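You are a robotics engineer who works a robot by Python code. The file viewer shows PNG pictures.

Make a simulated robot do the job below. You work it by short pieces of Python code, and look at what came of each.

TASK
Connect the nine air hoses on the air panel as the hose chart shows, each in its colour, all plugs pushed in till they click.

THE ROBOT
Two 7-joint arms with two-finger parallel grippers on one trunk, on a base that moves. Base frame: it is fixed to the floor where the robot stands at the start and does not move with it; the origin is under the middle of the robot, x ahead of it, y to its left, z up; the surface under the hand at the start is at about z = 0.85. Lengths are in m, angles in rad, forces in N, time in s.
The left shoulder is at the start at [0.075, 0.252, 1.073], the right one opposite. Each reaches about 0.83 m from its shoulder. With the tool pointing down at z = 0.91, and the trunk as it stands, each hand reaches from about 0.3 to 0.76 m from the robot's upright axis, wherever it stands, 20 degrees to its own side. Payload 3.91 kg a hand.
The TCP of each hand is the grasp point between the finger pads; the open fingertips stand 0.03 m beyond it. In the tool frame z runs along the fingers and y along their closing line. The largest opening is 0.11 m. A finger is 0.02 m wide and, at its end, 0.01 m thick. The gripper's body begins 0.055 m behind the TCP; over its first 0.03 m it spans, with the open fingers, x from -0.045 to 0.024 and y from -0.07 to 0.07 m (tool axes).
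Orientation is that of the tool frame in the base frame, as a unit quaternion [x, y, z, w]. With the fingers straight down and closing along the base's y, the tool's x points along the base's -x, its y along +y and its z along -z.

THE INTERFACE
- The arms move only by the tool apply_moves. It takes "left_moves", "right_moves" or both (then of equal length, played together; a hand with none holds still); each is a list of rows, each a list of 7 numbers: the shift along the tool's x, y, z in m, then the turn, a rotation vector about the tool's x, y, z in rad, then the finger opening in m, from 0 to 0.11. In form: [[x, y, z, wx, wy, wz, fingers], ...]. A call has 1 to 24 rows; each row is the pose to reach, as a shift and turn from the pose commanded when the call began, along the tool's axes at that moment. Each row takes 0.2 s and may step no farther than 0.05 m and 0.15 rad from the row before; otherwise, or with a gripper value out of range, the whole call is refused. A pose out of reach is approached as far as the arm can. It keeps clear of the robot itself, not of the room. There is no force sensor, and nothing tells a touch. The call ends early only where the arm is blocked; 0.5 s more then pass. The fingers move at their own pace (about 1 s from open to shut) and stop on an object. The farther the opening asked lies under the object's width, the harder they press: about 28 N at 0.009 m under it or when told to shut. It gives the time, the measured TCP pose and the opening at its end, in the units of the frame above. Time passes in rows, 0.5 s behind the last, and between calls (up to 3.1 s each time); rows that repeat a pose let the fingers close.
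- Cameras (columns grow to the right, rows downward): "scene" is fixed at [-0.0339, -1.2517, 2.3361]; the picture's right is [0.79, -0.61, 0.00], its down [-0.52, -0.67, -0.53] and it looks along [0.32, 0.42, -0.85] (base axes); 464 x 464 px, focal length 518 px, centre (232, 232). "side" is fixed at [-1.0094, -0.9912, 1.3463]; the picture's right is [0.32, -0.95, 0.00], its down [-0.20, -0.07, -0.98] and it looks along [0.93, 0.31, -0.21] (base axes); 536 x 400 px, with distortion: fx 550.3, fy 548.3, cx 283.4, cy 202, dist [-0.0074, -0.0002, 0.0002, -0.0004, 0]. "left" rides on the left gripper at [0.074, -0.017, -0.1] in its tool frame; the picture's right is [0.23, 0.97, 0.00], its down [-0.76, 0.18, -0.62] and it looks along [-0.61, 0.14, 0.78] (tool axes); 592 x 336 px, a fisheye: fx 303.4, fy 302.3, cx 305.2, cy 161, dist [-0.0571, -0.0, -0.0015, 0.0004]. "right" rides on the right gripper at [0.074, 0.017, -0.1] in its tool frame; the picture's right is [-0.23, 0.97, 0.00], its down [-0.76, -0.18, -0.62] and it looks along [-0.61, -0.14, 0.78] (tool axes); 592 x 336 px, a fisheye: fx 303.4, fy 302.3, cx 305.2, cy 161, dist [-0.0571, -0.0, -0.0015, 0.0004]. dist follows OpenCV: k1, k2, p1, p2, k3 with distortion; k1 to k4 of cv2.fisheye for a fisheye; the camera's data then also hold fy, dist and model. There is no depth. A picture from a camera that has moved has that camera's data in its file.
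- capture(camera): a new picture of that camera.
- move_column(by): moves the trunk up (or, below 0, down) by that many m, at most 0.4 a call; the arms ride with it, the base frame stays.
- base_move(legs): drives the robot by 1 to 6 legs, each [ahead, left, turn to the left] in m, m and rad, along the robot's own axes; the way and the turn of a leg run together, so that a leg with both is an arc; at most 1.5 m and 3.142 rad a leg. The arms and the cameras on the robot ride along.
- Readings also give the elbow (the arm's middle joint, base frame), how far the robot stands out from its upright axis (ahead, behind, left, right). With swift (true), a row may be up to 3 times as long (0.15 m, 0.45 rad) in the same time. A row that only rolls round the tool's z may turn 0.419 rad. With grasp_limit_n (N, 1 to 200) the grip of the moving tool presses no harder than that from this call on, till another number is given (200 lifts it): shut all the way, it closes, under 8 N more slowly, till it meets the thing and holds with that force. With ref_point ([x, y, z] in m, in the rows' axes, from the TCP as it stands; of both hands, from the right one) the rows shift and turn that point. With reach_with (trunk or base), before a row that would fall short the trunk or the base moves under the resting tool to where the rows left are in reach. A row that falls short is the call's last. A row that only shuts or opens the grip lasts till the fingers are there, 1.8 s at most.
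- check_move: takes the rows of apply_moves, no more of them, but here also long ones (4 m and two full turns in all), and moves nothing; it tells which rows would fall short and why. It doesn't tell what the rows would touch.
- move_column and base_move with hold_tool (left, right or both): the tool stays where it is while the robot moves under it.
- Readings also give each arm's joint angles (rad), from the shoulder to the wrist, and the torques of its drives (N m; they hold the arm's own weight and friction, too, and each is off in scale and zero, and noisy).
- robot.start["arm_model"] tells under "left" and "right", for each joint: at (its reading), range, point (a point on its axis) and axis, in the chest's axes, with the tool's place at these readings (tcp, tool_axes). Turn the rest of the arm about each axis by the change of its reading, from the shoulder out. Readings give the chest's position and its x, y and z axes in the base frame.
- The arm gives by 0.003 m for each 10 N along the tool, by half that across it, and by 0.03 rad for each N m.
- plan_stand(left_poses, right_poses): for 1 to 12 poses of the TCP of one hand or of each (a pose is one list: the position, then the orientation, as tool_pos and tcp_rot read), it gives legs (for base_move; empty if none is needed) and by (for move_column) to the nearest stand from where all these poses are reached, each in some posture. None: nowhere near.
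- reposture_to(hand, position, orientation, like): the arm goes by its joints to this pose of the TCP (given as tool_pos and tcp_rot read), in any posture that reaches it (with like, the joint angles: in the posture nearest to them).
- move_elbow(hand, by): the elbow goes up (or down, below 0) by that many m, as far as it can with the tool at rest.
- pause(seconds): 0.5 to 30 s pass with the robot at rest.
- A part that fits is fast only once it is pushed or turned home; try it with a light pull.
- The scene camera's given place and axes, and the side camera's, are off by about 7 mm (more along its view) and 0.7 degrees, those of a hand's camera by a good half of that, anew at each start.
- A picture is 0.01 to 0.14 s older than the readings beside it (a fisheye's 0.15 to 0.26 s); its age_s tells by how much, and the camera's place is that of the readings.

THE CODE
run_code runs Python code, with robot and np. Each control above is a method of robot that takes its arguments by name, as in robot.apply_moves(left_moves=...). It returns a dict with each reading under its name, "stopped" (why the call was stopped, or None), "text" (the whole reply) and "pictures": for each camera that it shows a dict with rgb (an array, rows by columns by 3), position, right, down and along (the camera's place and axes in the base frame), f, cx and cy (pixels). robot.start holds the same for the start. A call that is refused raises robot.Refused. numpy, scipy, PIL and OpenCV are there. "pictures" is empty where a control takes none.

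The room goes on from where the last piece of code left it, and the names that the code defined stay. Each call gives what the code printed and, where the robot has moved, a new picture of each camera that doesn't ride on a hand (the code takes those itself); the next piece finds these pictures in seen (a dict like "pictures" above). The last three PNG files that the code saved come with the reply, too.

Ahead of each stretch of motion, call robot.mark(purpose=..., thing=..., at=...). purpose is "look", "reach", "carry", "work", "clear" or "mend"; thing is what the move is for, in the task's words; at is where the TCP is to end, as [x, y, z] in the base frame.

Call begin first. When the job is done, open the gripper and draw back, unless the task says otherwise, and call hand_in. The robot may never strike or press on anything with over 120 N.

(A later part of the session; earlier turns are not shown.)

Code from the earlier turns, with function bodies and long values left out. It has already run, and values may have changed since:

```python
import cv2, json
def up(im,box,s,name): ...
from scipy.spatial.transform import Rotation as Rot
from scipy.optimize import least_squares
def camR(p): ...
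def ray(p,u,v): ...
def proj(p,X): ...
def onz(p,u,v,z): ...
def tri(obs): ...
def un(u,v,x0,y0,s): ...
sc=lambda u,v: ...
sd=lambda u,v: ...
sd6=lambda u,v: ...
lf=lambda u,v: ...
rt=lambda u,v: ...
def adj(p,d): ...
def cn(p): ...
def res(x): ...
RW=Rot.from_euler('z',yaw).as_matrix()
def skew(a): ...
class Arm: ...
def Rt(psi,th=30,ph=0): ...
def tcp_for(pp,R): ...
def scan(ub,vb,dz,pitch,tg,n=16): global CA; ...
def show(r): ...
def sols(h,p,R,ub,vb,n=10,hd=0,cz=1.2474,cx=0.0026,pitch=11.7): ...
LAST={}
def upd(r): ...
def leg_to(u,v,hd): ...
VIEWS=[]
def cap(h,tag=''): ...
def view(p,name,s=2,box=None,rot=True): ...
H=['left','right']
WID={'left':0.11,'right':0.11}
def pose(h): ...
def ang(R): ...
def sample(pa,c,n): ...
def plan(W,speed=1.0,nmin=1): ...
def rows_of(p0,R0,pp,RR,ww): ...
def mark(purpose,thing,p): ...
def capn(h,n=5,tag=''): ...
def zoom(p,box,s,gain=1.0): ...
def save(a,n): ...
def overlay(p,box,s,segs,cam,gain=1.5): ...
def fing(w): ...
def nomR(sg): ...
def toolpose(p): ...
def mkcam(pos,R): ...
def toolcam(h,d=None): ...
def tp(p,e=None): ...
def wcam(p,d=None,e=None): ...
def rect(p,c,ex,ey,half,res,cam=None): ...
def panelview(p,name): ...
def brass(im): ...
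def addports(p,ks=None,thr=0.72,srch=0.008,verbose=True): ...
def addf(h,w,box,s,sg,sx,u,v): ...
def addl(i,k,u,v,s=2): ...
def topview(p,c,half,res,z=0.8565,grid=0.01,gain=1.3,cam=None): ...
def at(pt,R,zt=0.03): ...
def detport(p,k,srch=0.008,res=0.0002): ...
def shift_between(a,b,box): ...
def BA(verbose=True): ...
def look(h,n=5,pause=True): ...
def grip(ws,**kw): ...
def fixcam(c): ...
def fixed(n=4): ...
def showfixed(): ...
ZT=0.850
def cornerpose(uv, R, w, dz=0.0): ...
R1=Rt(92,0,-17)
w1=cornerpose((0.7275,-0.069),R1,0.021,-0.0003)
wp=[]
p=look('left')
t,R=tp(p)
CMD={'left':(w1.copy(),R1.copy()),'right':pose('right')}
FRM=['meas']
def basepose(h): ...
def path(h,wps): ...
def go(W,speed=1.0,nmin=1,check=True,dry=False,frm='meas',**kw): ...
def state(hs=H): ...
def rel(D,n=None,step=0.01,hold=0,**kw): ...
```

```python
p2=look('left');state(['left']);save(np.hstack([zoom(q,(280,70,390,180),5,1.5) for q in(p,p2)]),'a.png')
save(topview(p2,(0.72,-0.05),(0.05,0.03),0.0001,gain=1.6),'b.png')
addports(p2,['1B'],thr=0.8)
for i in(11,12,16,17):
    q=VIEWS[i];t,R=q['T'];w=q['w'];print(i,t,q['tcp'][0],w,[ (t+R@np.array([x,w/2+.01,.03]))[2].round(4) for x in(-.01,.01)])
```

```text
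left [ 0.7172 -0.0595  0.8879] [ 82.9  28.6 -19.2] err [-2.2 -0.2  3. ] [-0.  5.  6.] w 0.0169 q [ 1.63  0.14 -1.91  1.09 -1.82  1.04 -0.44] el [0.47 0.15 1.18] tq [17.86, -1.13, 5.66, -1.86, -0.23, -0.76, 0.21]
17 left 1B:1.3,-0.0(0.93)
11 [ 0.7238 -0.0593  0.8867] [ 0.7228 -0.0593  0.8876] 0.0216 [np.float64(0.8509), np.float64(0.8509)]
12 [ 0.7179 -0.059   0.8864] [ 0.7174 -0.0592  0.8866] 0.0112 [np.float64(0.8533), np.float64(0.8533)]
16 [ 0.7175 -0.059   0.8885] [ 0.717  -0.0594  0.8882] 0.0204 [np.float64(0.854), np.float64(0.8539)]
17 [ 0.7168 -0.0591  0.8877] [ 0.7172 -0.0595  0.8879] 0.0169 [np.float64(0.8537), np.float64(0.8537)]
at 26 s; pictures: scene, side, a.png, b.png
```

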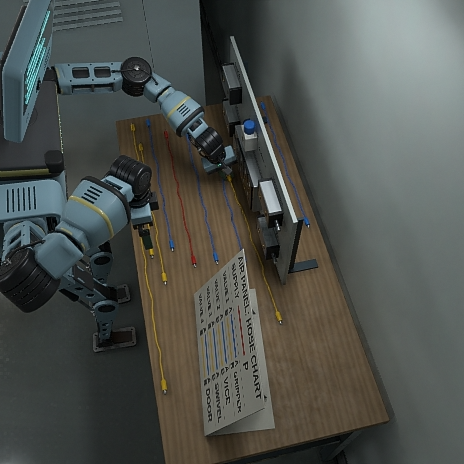

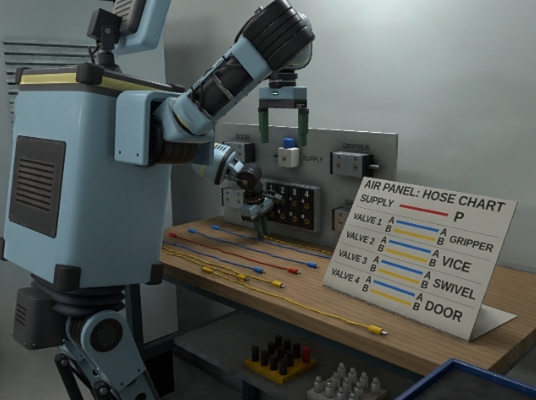

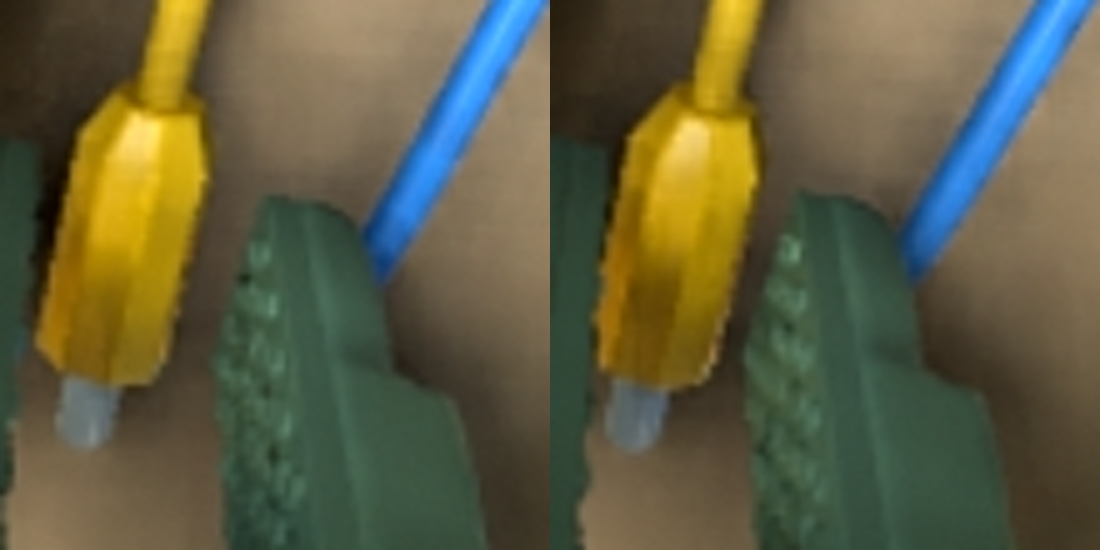

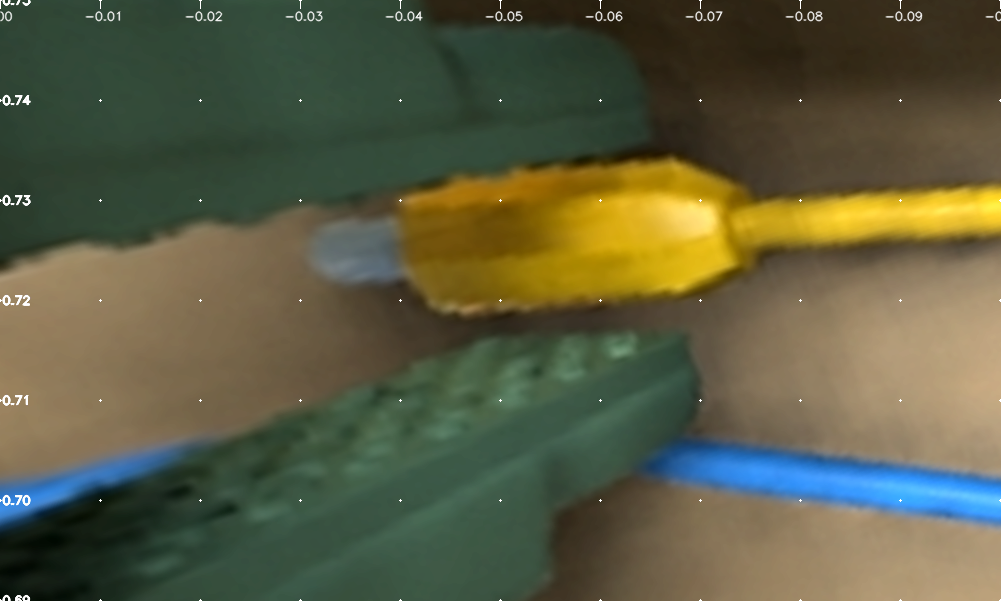

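```python
c0,Rc=CMD['left']
mark('mend','slipped yellow plug',c0+[0.0012,0,-0.0007])
r=go({'left':[(c0+[0.0,0,0.005],Rc,0.0165),(c0+[0.0015,0,0.005],Rc,0.0165),(c0+[0.0015,0,-0.0007],Rc,0.0165)]},frm='cmd',nmin=6)
p=look('left');state(['left']);save(zoom(p,(240,60,400,190),6,1.5),'a.png')
t,R=tp(p);print([ (t+R@np.array([x,p['w']/2+.01,.03]))[2].round(4) for x in(-.01,.01)])
```

```text
rows 6 t 27.6
left [ 0.7191 -0.0606  0.8853] [ 82.7  28.8 -19.6] err [-1.7 -1.3  1.1] [-5. -2.  7.] w 0.0169 q [ 1.62  0.14 -1.91  1.08 -1.82  1.03 -0.45] el [0.47 0.15 1.18] tq [19.95, -0.39, 5.49, -1.13, -0.1, -0.25, 0.11]
left [ 0.7191 -0.0606  0.8854] [ 82.7  28.8 -19.6] err [-1.7 -1.3  1.2] [-5. -2.  7.] w 0.017 q [ 1.62  0.14 -1.91  1.08 -1.82  1.03 -0.45] el [0.47 0.15 1.18] tq [20.09, -0.92, 5.96, -0.94, -0.12, -0.08, 0.07]
[np.float64(0.8513), np.float64(0.8514)]
at 28 s; pictures: scene, side, a.png
```

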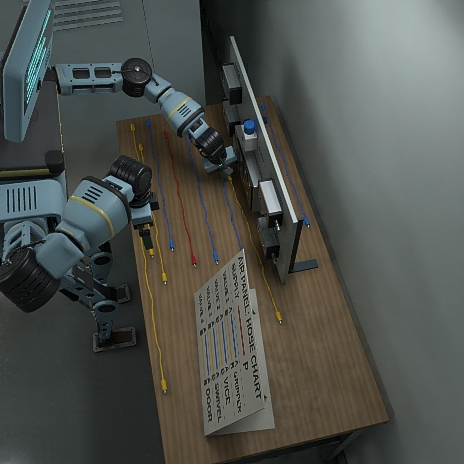

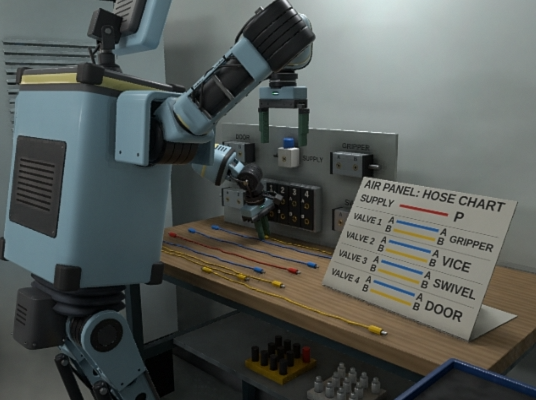

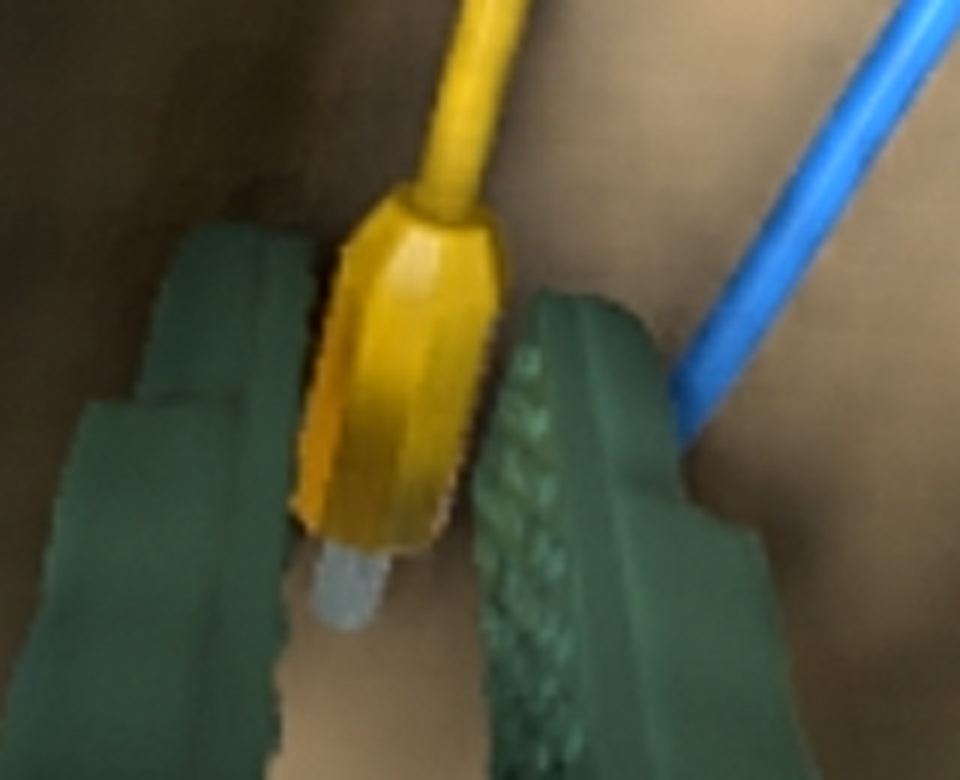

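```python
wp=[]
for u,v,ps,th,ph in [(0.717,-0.069,90,4,-12),(0.706,-0.068,83,16,-7),(0.696,-0.066,72,30,0)]:
    R=Rt(ps,th,ph);wp.append((cornerpose((u,v),R,0.017,-0.0007),R,0.0165))
mark('mend','slipped yellow plug',wp[-1][0])
r=go({'left':wp},speed=0.5,frm='cmd');print(wp[-1][0])
p=look('left');view(p,'l.png');state(['left'])
save(topview(p,(0.70,-0.05),(0.05,0.03),0.0001,gain=1.3),'b.png');save(zoom(p,(250,60,380,180),7,1.3),'a.png')
```

```text
rows 9 t 30.4
left [ 0.6918 -0.0739  0.8821] [72.1  0.2  0.1] err [-2.3 -1.8  1.8] [-3.  3.  1.] w 0.0169 q [ 1.58 -0.23 -2.06  0.65 -1.76  1.45 -0.9 ] el [0.46 0.03 1.17] tq [18.35, -1.22, 2.89, -2.94, -0.33, 0.34, 0.18]
[ 0.694  -0.072   0.8803]
left [ 0.6919 -0.0738  0.8818] [72.   0.3 -0. ] err [-2.2 -1.8  1.5] [-4.  1.  1.] w 0.0169 q [ 1.58 -0.23 -2.06  0.64 -1.77  1.45 -0.9 ] el [0.46 0.03 1.17] tq [18.81, -2.34, 3.11, -2.55, -0.18, 0.34, 0.09]
at 31 s; pictures: scene, side, l.png, b.png, a.png
```

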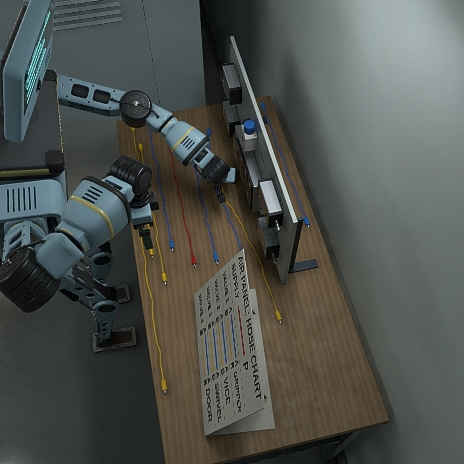

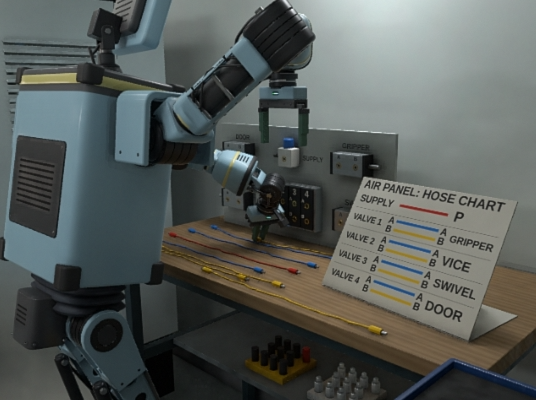

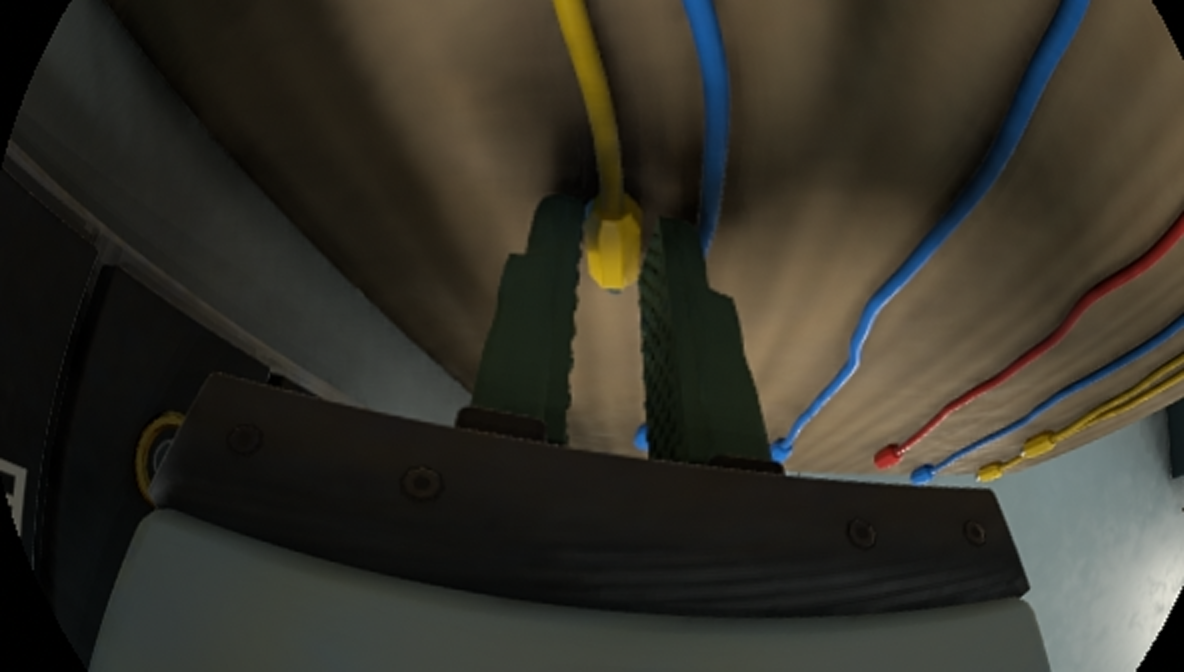

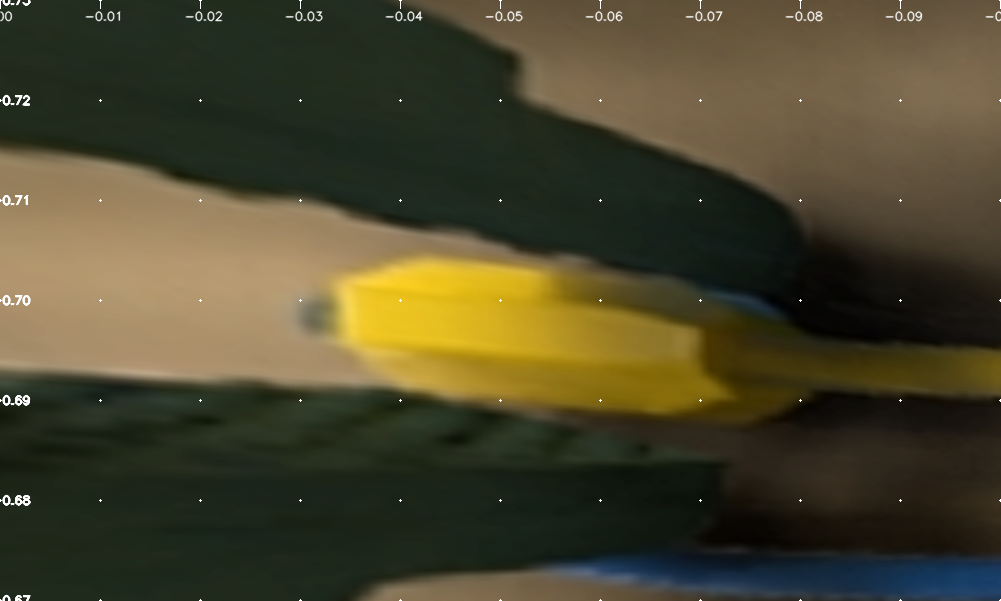

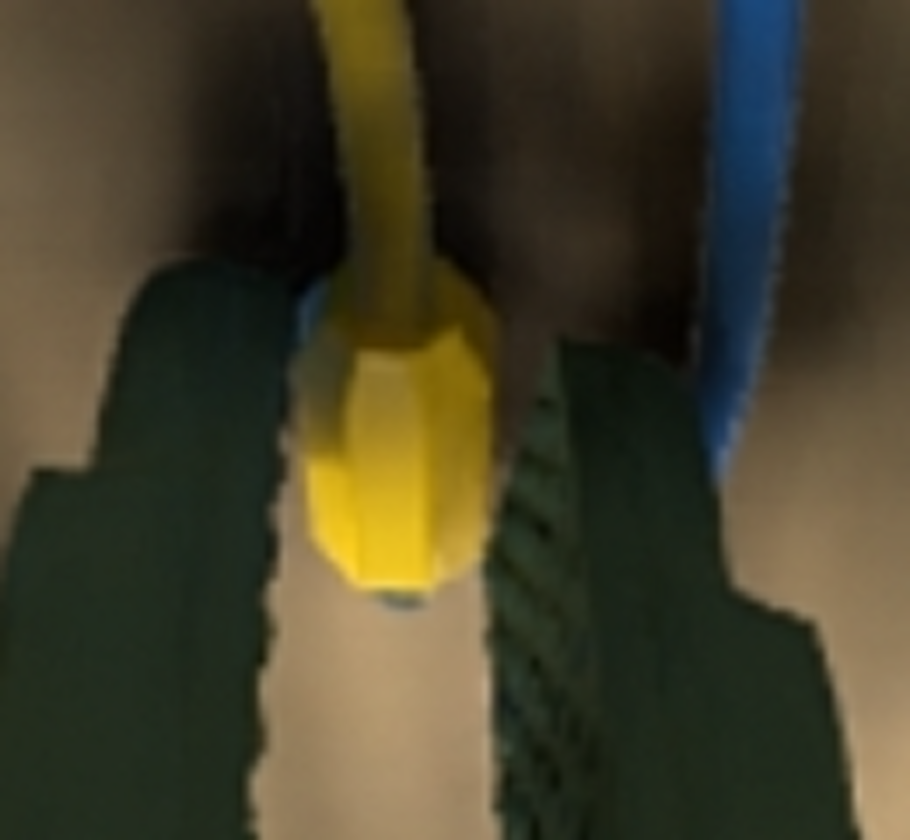

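```python
from scipy.ndimage import map_coordinates,gaussian_filter
DIM={'R':0.0073,'Lb':0.0245,'Lt':0.0062,'Rr':0.0042,'Ls':0.011,'rs':0.003}
def plugverts(D,roll=0):
    a=np.radians(22.5+45*np.arange(8))+roll;c=np.stack([0*a,np.cos(a),np.sin(a)],1)
    return np.array([c*D['R'],c*D['R']+[-D['Lb'],0,0],c*D['Rr']+[-D['Lb']-D['Lt'],0,0]])
def plugsegs(S,Rp,D=DIM,roll=0,col=(255,0,255)):
    V=plugverts(D,roll)@Rp.T+S;out=[]
    for i in range(8):
        for j in range(3): out.append((V[j,i],V[j,(i+1)%8],col))
        out+=[(V[0,i],V[1,i],col),(V[1,i],V[2,i],col)]
    a=np.linspace(0,2*np.pi,13);c=np.stack([0*a+D['Ls'],np.cos(a)*D['rs'],np.sin(a)*D['rs']],1)@Rp.T+S
    out+=[(c[i],c[i+1],(0,255,255)) for i in range(12)]
    return out
def colmap(rgb,col):
    f=rgb.astype(np.float32)+4;R,G,B=f[...,0],f[...,1],f[...,2];s=R+G+B
    if col=='y': return np.clip(((np.minimum(R,G*1.15)-B)/s-0.17)/0.17,0,1)
    if col=='b': return np.clip(((B-R)/s-0.02)/0.30,0,1)
    return np.clip(((R-G)/s-0.12)/0.33,0,1)
def Rz(a): return Rot.from_euler('z',a).as_matrix()
im=[]
for i,S in[(15,(0.7262,-0.0445,0.8568)),(16,(0.7262,-0.0445,0.8568))]:
    q=VIEWS[i];im.append(overlay(q,(280,55,340,165),8,plugsegs(np.array(S),Rz(np.radians(94))),wcam(q),1.3))
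save(np.hstack(im),'a.png')
save(np.hstack([(zoom({'rgb':np.repeat(colmap(VIEWS[i]['rgb'],'y')[...,None],3,2)*255},(280,55,340,165),6)) for i in(15,16,p['id'])]),'b.png')
q=VIEWS[6];save(overlay(q,(280,75,360,115),12,plugsegs(np.array((0.7352,-0.0445,0.8568)),Rz(np.radians(94))),wcam(q),1.3),'c.png')
```

```text
at 31 s; pictures: a.png, b.png, c.png
```

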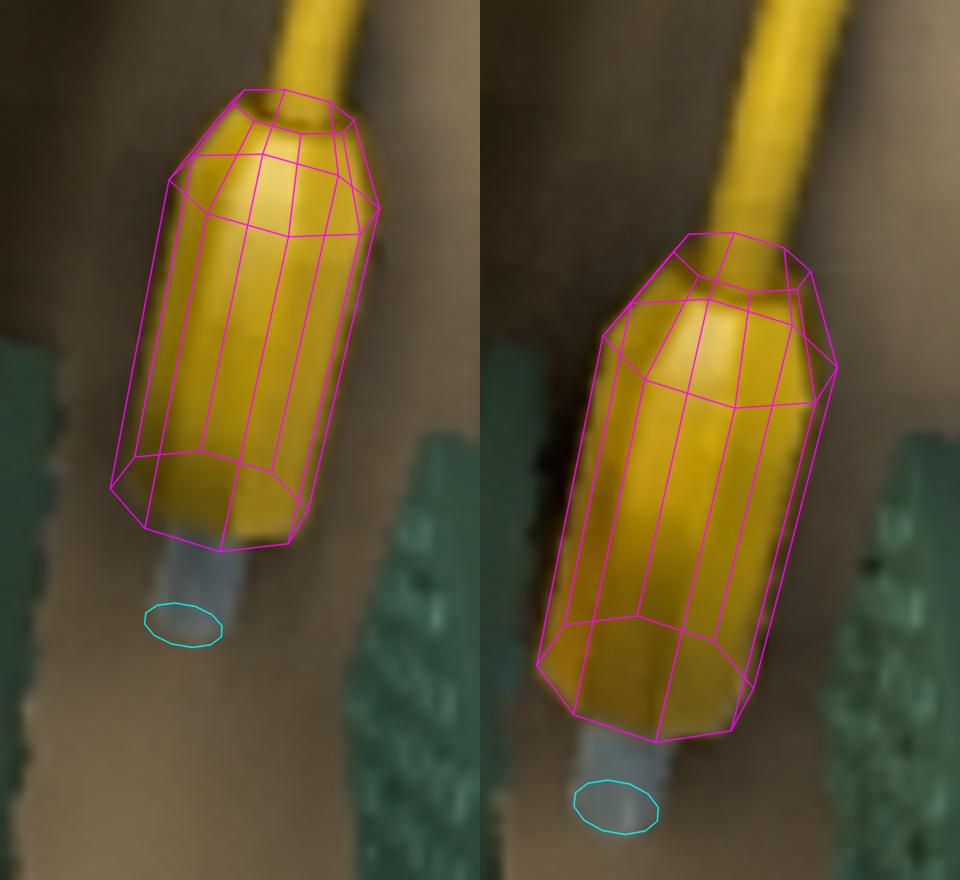

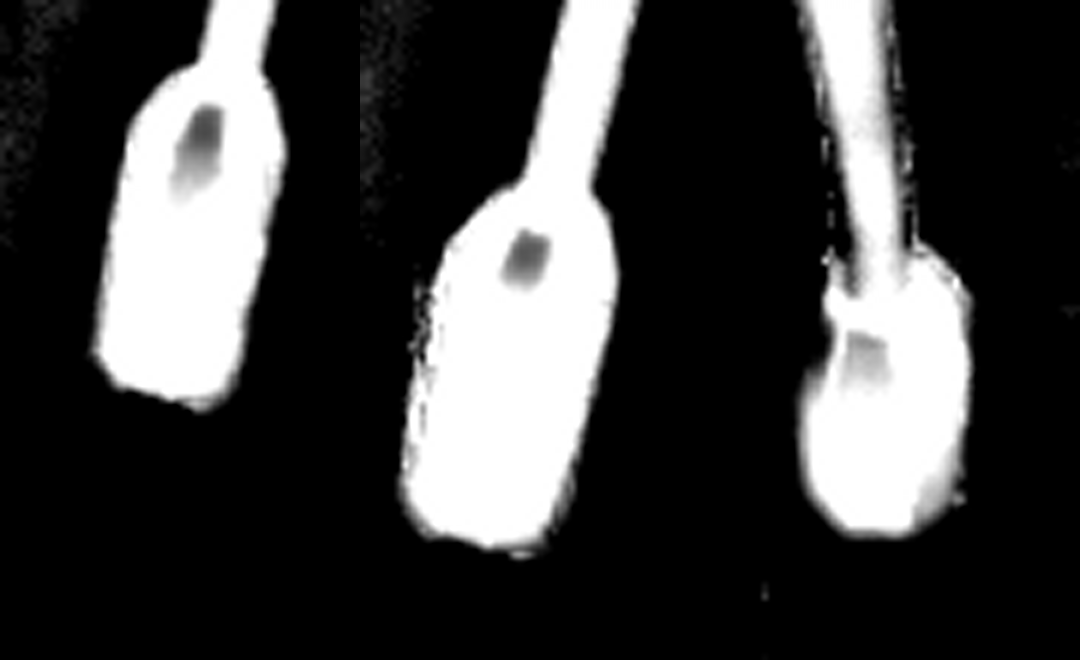

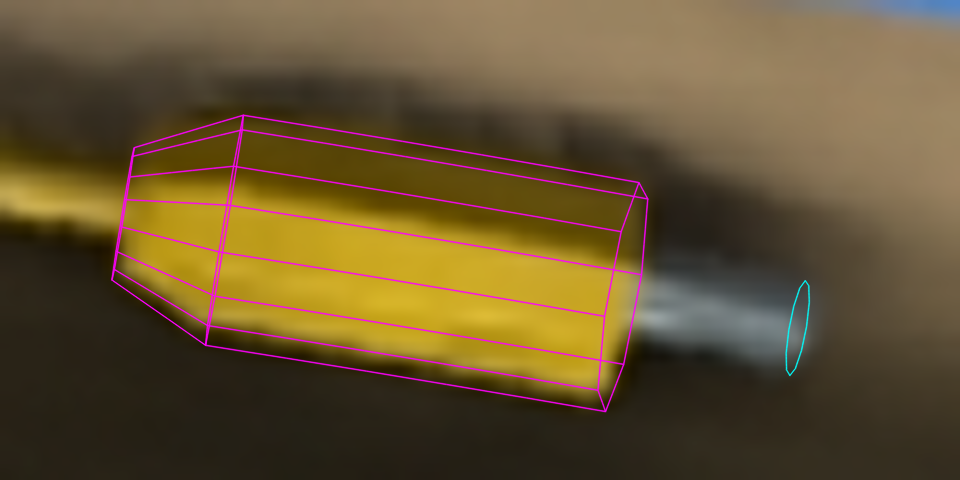

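```python
from scipy.spatial import ConvexHull
DIM.update(R=0.0070,Lb=0.024,Lt=0.006,Rr=0.004,Ls=0.012)
def samp(img,uv): return np.stack([map_coordinates(img[...,c],[uv[...,1],uv[...,0]],order=3,mode='nearest',prefilter=False) for c in range(3)],-1)
from scipy.ndimage import spline_filter
def prep(p):
    if 'spl' not in p: p['spl']=np.stack([spline_filter(p['rgb'][...,c].astype(np.float64)) for c in range(3)],-1)
    return p['spl']
def occluded(X,cam,T,w):
    t,R=T;o=R.T@(cam['position']-t);Y=(X-t)@R;s=np.linspace(0.6,0.985,40)[:,None,None];Q=o+(Y-o)[None]*s
    return ((np.abs(Q[...,0])<0.0108)&(Q[...,2]<0.0305)&(np.abs(Q[...,1])>w/2+0.0002)&(np.abs(Q[...,1])<w/2+0.012+0.008*(Q[...,2]<0.003))).any(0)
def edgepts(p,cam,T,S,Rp,col,D,roll=0,rad=2.0):
    V=plugverts(D,roll).reshape(-1,3);uv=proj(cam,V@Rp.T+S);hv=ConvexHull(uv).vertices;cen=uv.mean(0);idx=[];N=[];U=[]
    for a,b in zip(hv,np.roll(hv,-1)):
        L=np.linalg.norm(uv[b]-uv[a]);n=max(1,int(round(L/1.0)));d=(uv[b]-uv[a])/L;nn=np.array([d[1],-d[0]])
        if nn@(uv[a]-cen)<0: nn=-nn
        for f in (np.arange(n)+.5)/n: idx.append((a,b,f));N.append(nn);U.append(uv[a]*(1-f)+uv[b]*f)
    idx=np.array(idx);N=np.array(N);U=np.array(U);ia=idx[:,0].astype(int);ib=idx[:,1].astype(int);f=idx[:,2:3]
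    X=(V[ia]*(1-f)+V[ib]*f)@Rp.T+S
    ts=np.linspace(-rad-0.5,rad+0.5,21);C=samp(prep(p),U[:,None]+ts[None,:,None]*N[:,None])
    ci=C[:,:3].mean(1);co=C[:,-3:].mean(1);dv=ci-co;con=np.linalg.norm(dv,axis=1)
    al=np.einsum('ntc,nc->nt',C-co[:,None],dv)/(con[:,None]**2+1e-9)
    e=ts[0]+np.trapezoid(np.clip(al,0,1),ts,axis=1)
    mi=colmap(np.clip(ci,0,255),col);mo=colmap(np.clip(co,0,255),col)
    wt=np.clip(con/50,0,1)*np.clip((mi-mo-0.15)/0.4,0,1)*(~occluded(X,cam,T,p.get('w',.11)))
    wt*=(U[:,0]>4)&(U[:,0]<587)&(U[:,1]>4)&(U[:,1]<331)
    return ia,ib,f,N,U+N*e[:,None],wt
def fitgen(items,posef,x0,prior,its=6,dimf=None):
    # items: (view,cam,T,col); posef(x,i)->S,Rp,roll
    x=np.array(x0,float)
    for it in range(its):
        D=dimf(x) if dimf else DIM;E=[]
        for i,(p,cam,T,col) in enumerate(items):
            S,Rp,ro=posef(x,i);E.append(edgepts(p,cam,T,S,Rp,col,D,ro,rad=(3.5 if it<its-4 else 1.8)))
        def res(x):
            D=dimf(x) if dimf else DIM;r=[]
            for i,(p,cam,T,col) in enumerate(items):
                S,Rp,ro=posef(x,i);ia,ib,f,N,Q,wt=E[i];V=plugverts(D,ro).reshape(-1,3)
                r.append(wt*((proj(cam,(V[ia]*(1-f)+V[ib]*f)@Rp.T+S)-Q)*N).sum(1)/0.6)
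            return np.concatenate(r+[prior(x)])
        s=least_squares(res,x,loss='soft_l1',x_scale=1e-3,diff_step=None,max_nfev=15);x=s.x
    n=sum((e[5]>0.3).sum() for e in E);sig=np.sqrt(np.diag(np.linalg.inv(s.jac.T@s.jac+1e-9*np.eye(len(x)))))
    return x,sig,np.sqrt((s.fun**2).sum()/max(n,1))*0.6,n,E
items=[(VIEWS[i],wcam(VIEWS[i]),tp(VIEWS[i]),'y') for i in(6,11,15,16)]
def posef(x,i): return np.array([x[5+3*i],x[6+3*i],0.8568]),Rz(x[7+3*i]),0
dimf=lambda x:dict(DIM,R=x[0],Lb=x[1],Lt=x[2],Rr=x[3])
x,sig,rms,n,E=fitgen(items,posef,[.007,.024,.006,.004,0,0.7352,-0.0445,1.64,.7358,-.0445,1.63,.7262,-.0447,1.64,.7262,-.0447,1.64],lambda x:np.array([x[4]/.1,(x[3]-.004)/.002]),dimf=dimf)
print(x,sig,rms,n)
im=[]
for i in(1,2,3):
    q=items[i][0];S,Rp,ro=posef(x,i);im.append(overlay(q,(280,55,340,165),6,plugsegs(S,Rp,dimf(x)),wcam(q),1.3))
save(np.hstack(im),'a.png')
```

```text
[ 0.0067  0.0234  0.0063  0.0041  0.      0.7349 -0.045   1.602   0.7352 -0.0451  1.6391  0.7258 -0.0452  1.6554  0.7263 -0.044   1.663 ] [0.     0.0003 0.0003 0.0001 0.1    0.0002 0.0001 0.0138 0.0001 0.0001 0.0054 0.0001 0.0001 0.0048 0.0001 0.0001 0.0047] 0.28886362187891135 511
at 31 s; pictures: a.png
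```

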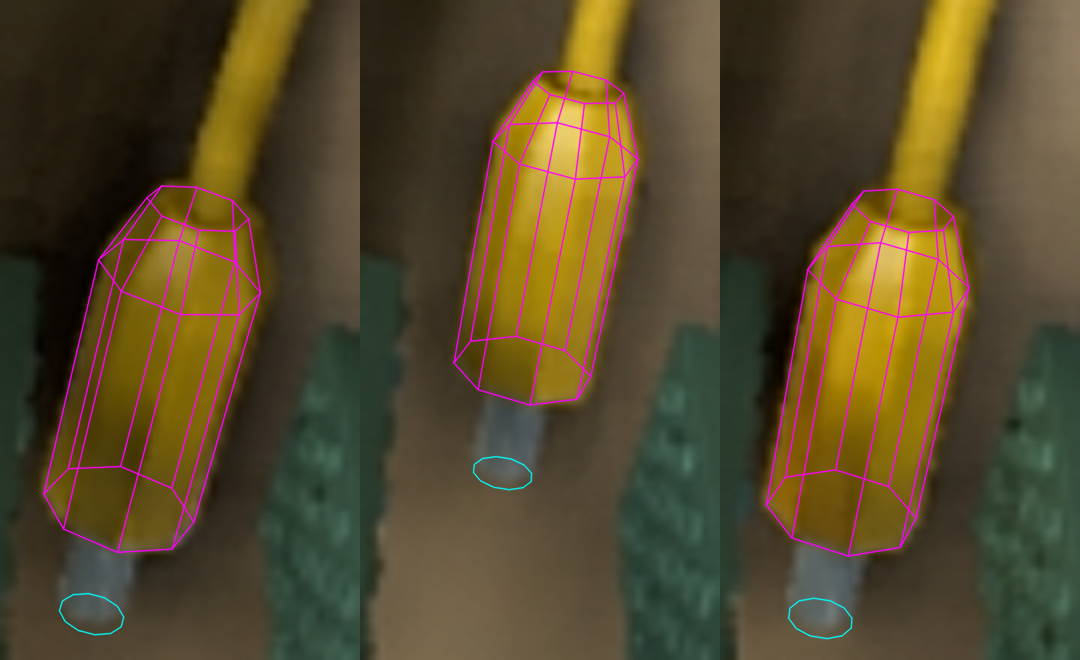

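```python
DIM.update(R=0.0068,Lb=0.0236,Lt=0.0063,Rr=0.0041,Ls=0.012)
GR=Rt(0).T;GC=np.array([0.01,0,0.03]);HP=0.0064;ZP=0.8568
def Rpl(yw,pt): return Rot.from_euler('ZY',[yw,-pt]).as_matrix()
def fittable(p,S0,yw0,col,z=None,show=None,free=False):
    cam=wcam(p);T=tp(p);z=ZP if z is None else z
    x,sig,rms,n,E=fitgen([(p,cam,T,col)],lambda x,i:(x[:3],Rpl(x[3],x[4]),0),[S0[0],S0[1],z,yw0,0],lambda x:np.array([(x[2]-z)/(0.01 if free else 1e-5),x[4]/(0.2 if free else 1e-4),(x[3]-yw0)/0.5]),its=8)
    S=x[:3];Rp=Rpl(x[3],x[4]);g=GR.T@(T[1].T@(S-T[0])-GC);d=GR.T@T[1].T@Rp[:,0]
    print(p['cam'],'shoulder',S,'yaw',np.degrees(x[3]).round(1),'pitch',np.degrees(x[4]).round(1),'rms',round(rms,2),n,'| in hand mm',(g*1e3).round(1),'yaw',np.degrees(np.arctan2(d[1],d[0])).round(1))
    c=proj(cam,S-Rp[:,0]*0.012)[0].round().astype(int);c=np.clip(c,[45,45],[546,290]);im=overlay(p,(c[0]-45,c[1]-45,c[0]+45,c[1]+45),6,plugsegs(S,Rp),cam,1.3)
    return S,x[3],im
def fithand(p,col,x0=(0.022,0,HP,0,0),sh=0.0003,sp=0.2):
    cam=toolcam(p['cam']);T=(np.zeros(3),np.eye(3));pf=lambda x,i:(GC+GR@x[:3],GR@Rpl(x[3],x[4]),0)
    # height prior holds at the middle of the pad contact (a=4 mm)
    x,sig,rms,n,E=fitgen([(p,cam,T,col)],pf,x0,lambda x:np.array([x[1]/0.001,(x[2]-(x[0]-0.004)*x[4]-x0[2])/sh,x[3]/0.02,(x[4]-x0[4])/sp]),its=8)
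    S,Rp,_=pf(x,0);tip=x[:3]+Rpl(x[3],x[4])[:,0]*DIM['Ls']
    print(p['cam'],'in hand: shoulder mm',(x[:3]*1e3).round(2),'yaw,pitch',np.degrees(x[3:]).round(1),'+-',(sig[:3]*1e3).round(2),np.degrees(sig[3:]).round(1),'tip',(tip*1e3).round(2),'rms',round(rms,2),n)
    c=proj(cam,GC+GR@[0.008,0,HP])[0].round().astype(int);box=(c[0]-40,c[1]-40,c[0]+40,c[1]+40);im=overlay(p,box,7,plugsegs(S,Rp),cam,1.4)
    for q,w in zip(E[0][4],E[0][5]):
        if w>0.3: cv2.circle(im,tuple(((q-box[:2]+.5)*7-.5).round().astype(int).tolist()),1,(0,255,0),-1)
    return x,im
S,yw,im=fittable(p,(0.698,-0.0485),np.radians(78),'y');save(im,'a.png')
```

```text
left shoulder [ 0.6966 -0.0473  0.8568] yaw 85.8 pitch 0.0 rms 0.29 83 | in hand mm [20.   3.2  6.3] yaw 13.7
at 31 s; pictures: a.png
```

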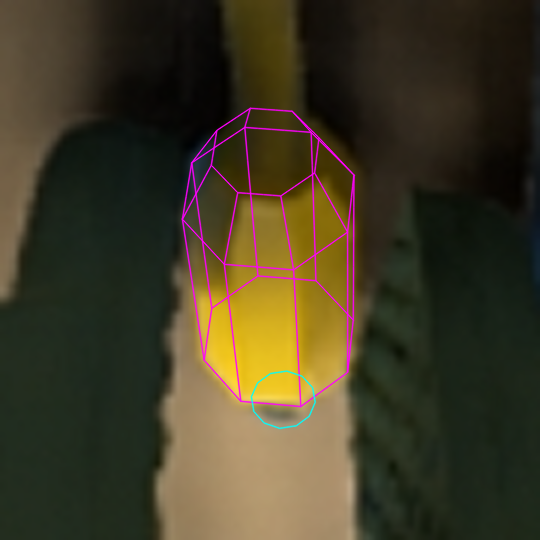

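```python
d=Rz(np.radians(72))@np.array([-0.002,0,-0.0004])
mark('mend','slipped yellow plug',pose('left')[0]+d)
rel({'left':(d,)},n=1);grip({'left':0.0})
p=look('left');state(['left']);x0,im0=fithand(p,'y')
mark('carry','yellow hose, out from under the panel',pose('left')[0]+[-0.015,0.005,0.04])
rel({'left':((-0.015,0.005,0.04),)},n=3)
p2=look('left');x1,im1=fithand(p2,'y',x0*[1,1,0,1,1]+[0,0,HP,0,0]);save(np.hstack([im0,im1]),'a.png');view(p2,'l.png')
```

```text
left moved mm [ 0.3 -2.7 -0.5] asked [-0.6 -1.9 -0.4]
left [ 0.6921 -0.0766  0.8813] [72.2  0.2  0.1] err [-1.3 -2.6  1.4] [-3.  2.  3.] w 0.0166 q [ 1.57 -0.24 -2.06  0.62 -1.77  1.45 -0.91] el [0.45 0.03 1.17] tq [18.9, -2.03, 3.47, -2.5, -0.26, -0.03, 0.11]
grip {'left': 0.0118} None
left [ 0.692  -0.0768  0.8813] [72.1 -0.  -0. ] err [-1.4 -2.9  1.4] [ 0. -0.  2.] w 0.0118 q [ 1.57 -0.24 -2.07  0.62 -1.77  1.45 -0.91] el [0.46 0.03 1.16] tq [18.2, -2.52, 2.92, -2.12, -0.01, 0.06, 0.11]
left in hand: shoulder mm [24.68 -0.03  6.96] yaw,pitch [-0.1  1.2] +- [0.57 0.16 0.29] [0.4 0.6] tip [36.68 -0.05  7.2 ] rms 0.33 68
left moved mm [-15.8   6.9  37.3] asked [-15.   5.  40.]
left [ 0.6762 -0.0699  0.9186] [72.2  0.  -0.1] err [-2.2 -1.  -1.3] [-1. -2.  3.] w 0.0118 q [ 1.69 -0.13 -2.04  0.92 -1.75  1.52 -0.78] el [0.47 0.06 1.2 ] tq [20.44, -1.2, 5.08, -2.82, -0.29, 0.48, 0.07]
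left in hand: shoulder mm [24.42 -0.07  7.14] yaw,pitch [-0.3  1.7] +- [0.52 0.16 0.27] [0.4 0.5] tip [36.42 -0.12  7.49] rms 0.4 74
at 35 s; pictures: scene, side, a.png, l.png
```

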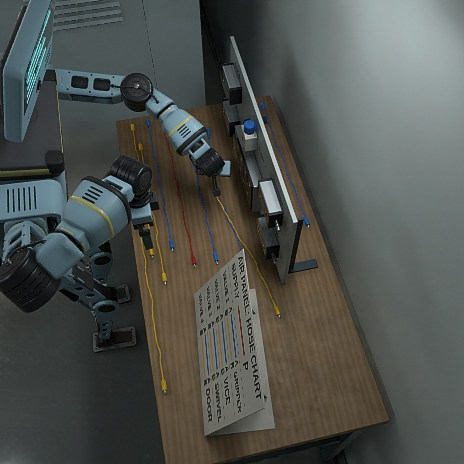

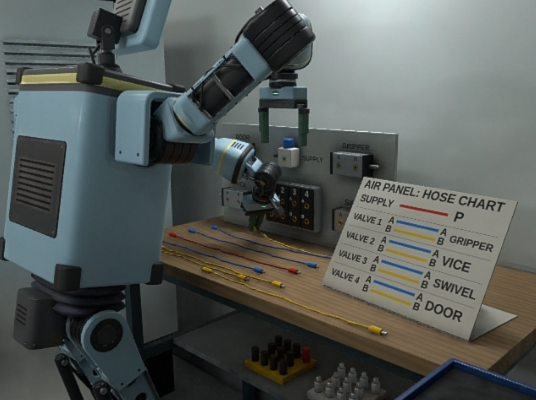

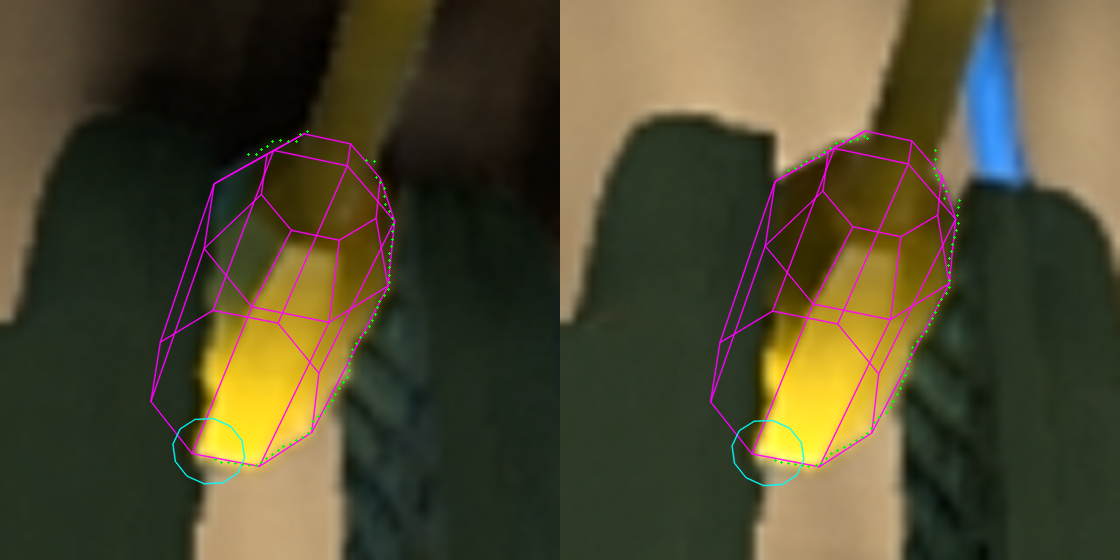

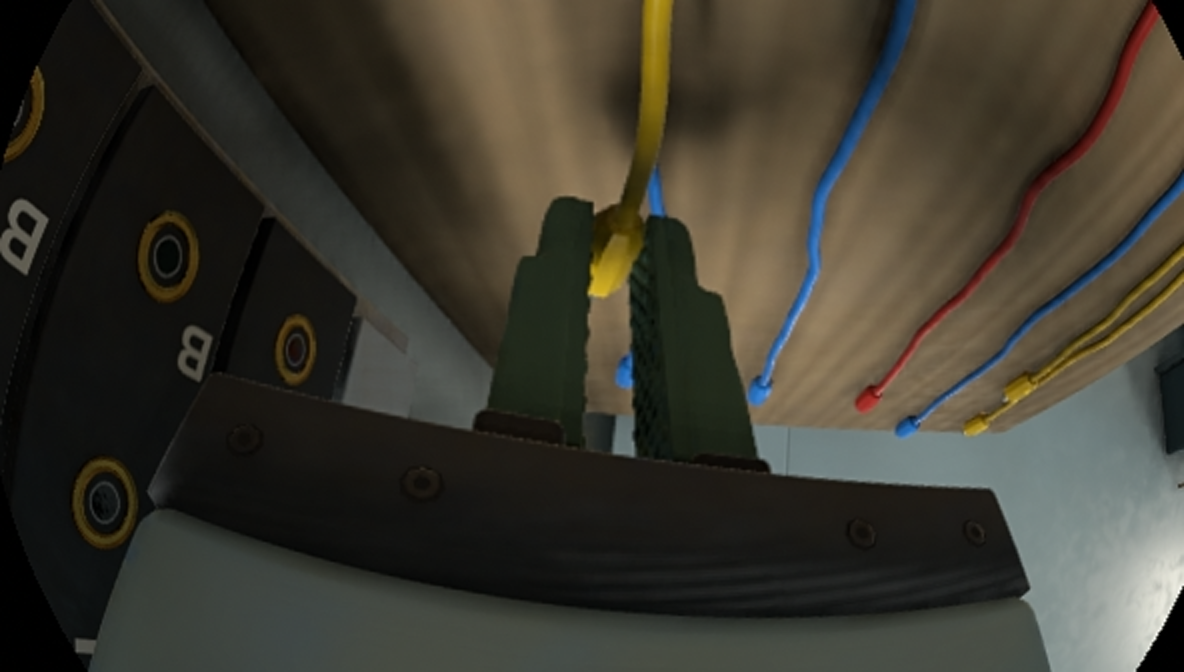

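```python
HOLD={'left':dict(col='y',ref=p,x=x0)}
addports(p2,['2B','1B','2A'],thr=0.8)
mark('carry','yellow hose, out from under the panel',(0.55,-0.07,1.24))
r=go({'left':[((0.63,-0.06,1.02),Rt(65),0),((0.55,-0.07,1.24),Rt(45),0)]},speed=0.7)
p=look('left');view(p,'l.png');fs=showfixed()
```

```text
21 left 2B:0.2,0.4(0.97) 1B:-0.3,0.4(0.96) 2A:0.0,0.3(0.98)
rows 13 t 37.6
left [ 0.5502 -0.0697  1.2409] [45.1  0.2 -0.1] err [0.2 0.3 0.9] [-3.  2.  1.] w 0.0118 q [ 2.42  0.18 -1.78  1.74 -1.36  1.72 -0.93] el [0.41 0.16 1.44] tq [15.07, 2.76, 6.16, -5.05, -0.38, 0.41, 0.08]
at 40 s; pictures: scene, side, l.png, sc.png, sd.png
```

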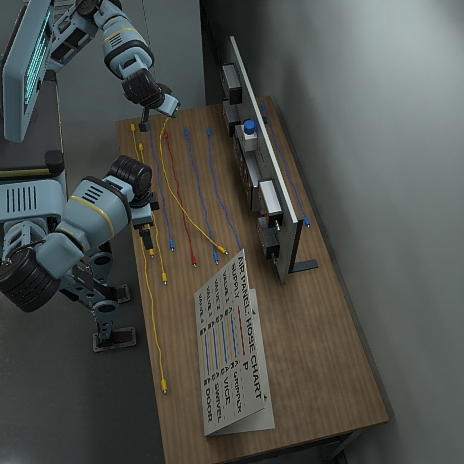

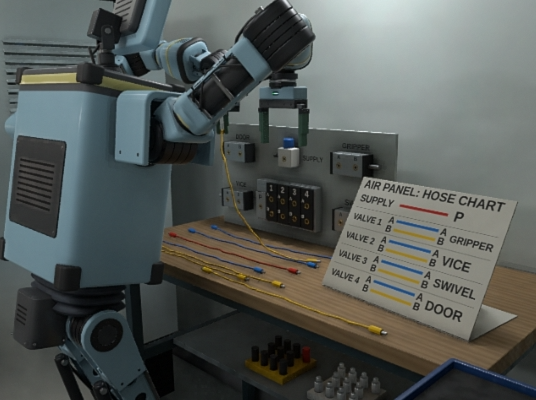

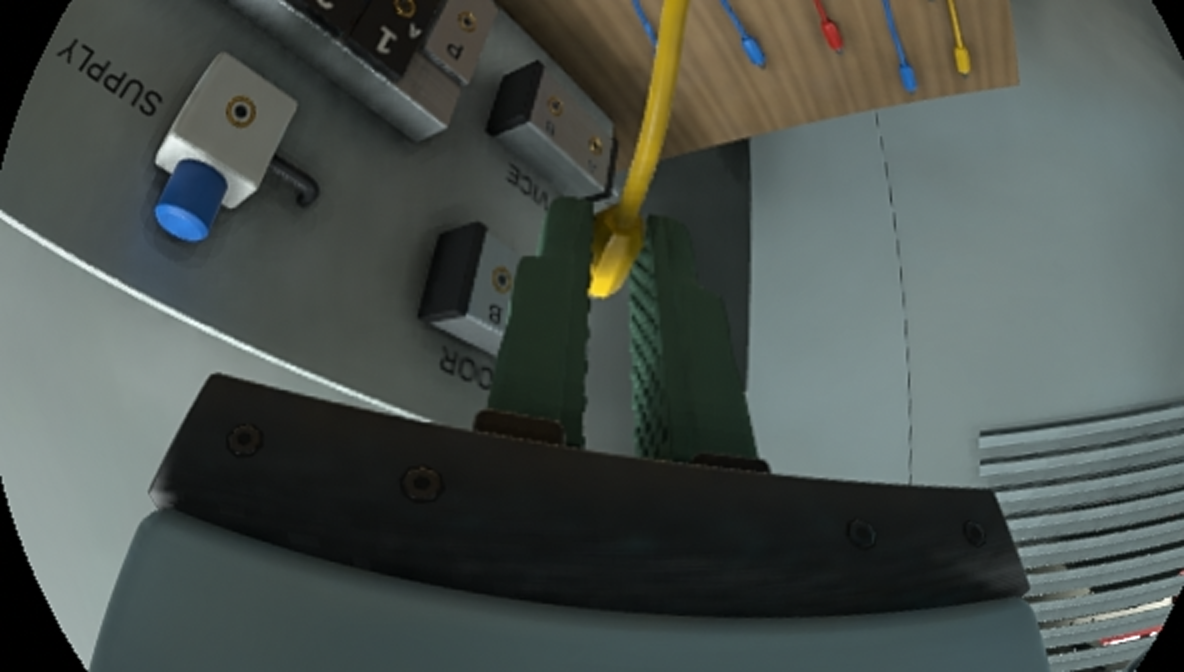

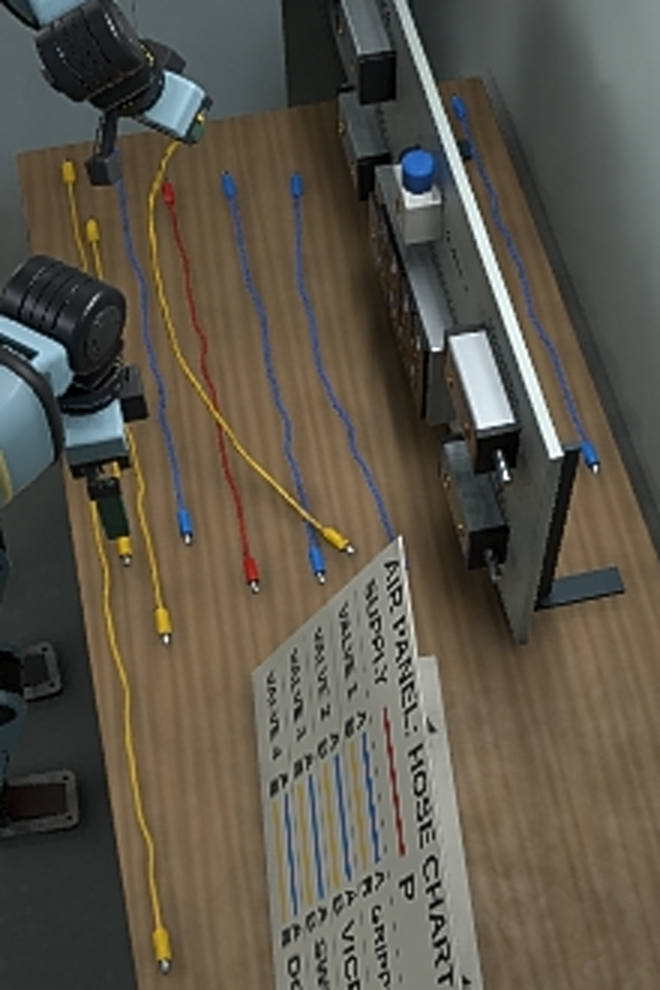

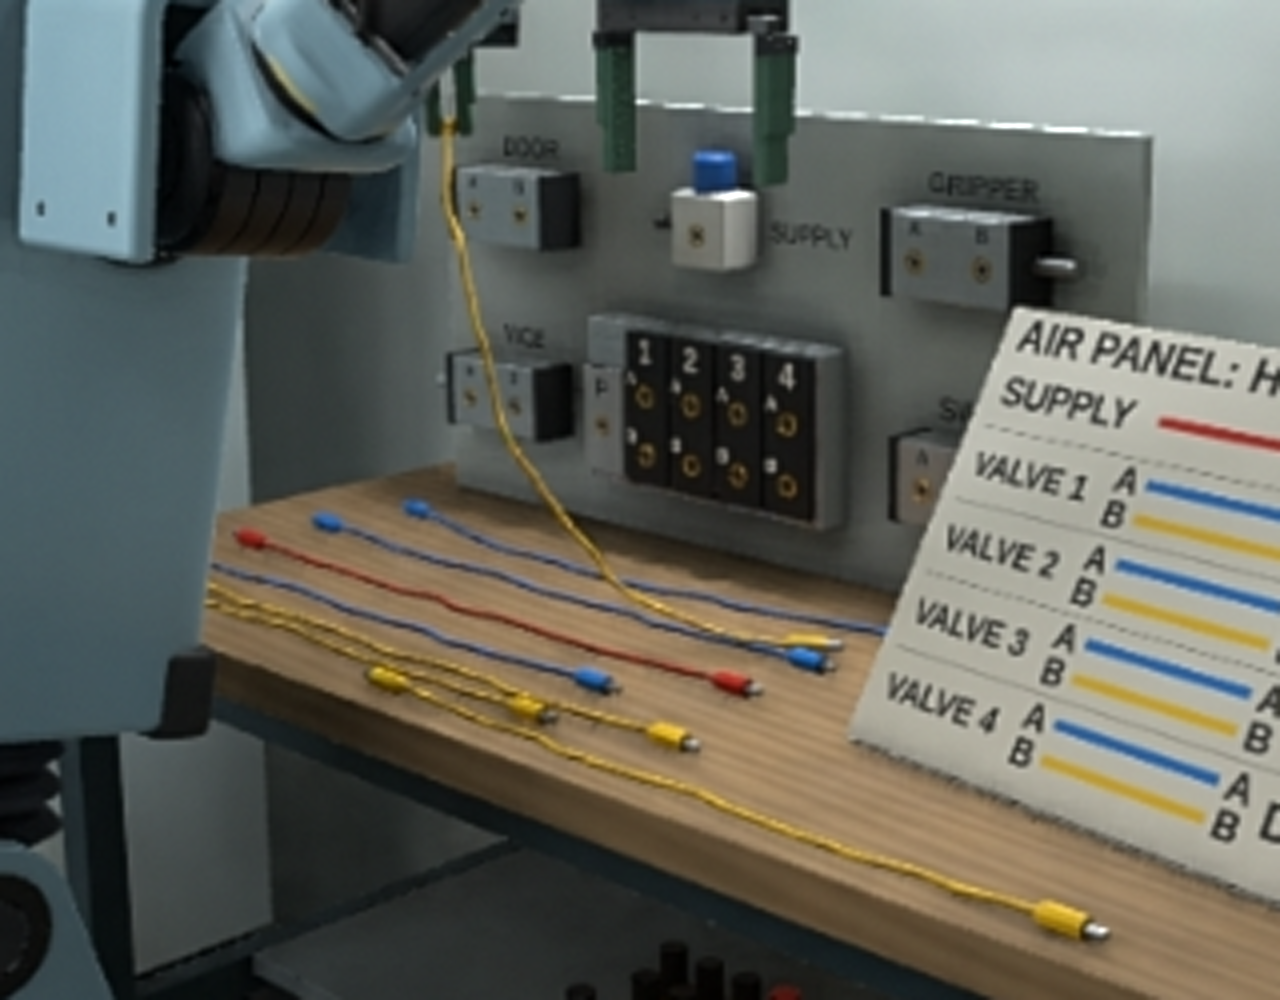

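```python
addports(p,['S','dB','vA','vB','P','1A'],thr=0.8)
pr=capn('right',8);view(pr,'r.png');save(topview(pr,(0.64,-0.35),(0.09,0.07),0.00018),'a.png')
print(onz(fs[0],*un(336,540,110,70,3),0.8566))
x1,im1=fithand(p,'y',x0*[1,1,0,1,1]+[0,0,HP,0,0]);save(im1,'b.png')
```

```text
22 left S:0.4,0.7(0.98) dB:-0.7,0.5(0.92) vB:0.7,0.1(0.87)
[ 0.6359 -0.3428  0.8566]
left in hand: shoulder mm [24.47 -0.25  7.33] yaw,pitch [-0.7  2.4] +- [0.46 0.14 0.24] [0.4 0.5] tip [36.45 -0.4   7.84] rms 0.25 75
at 40 s; pictures: r.png, a.png, b.png
```

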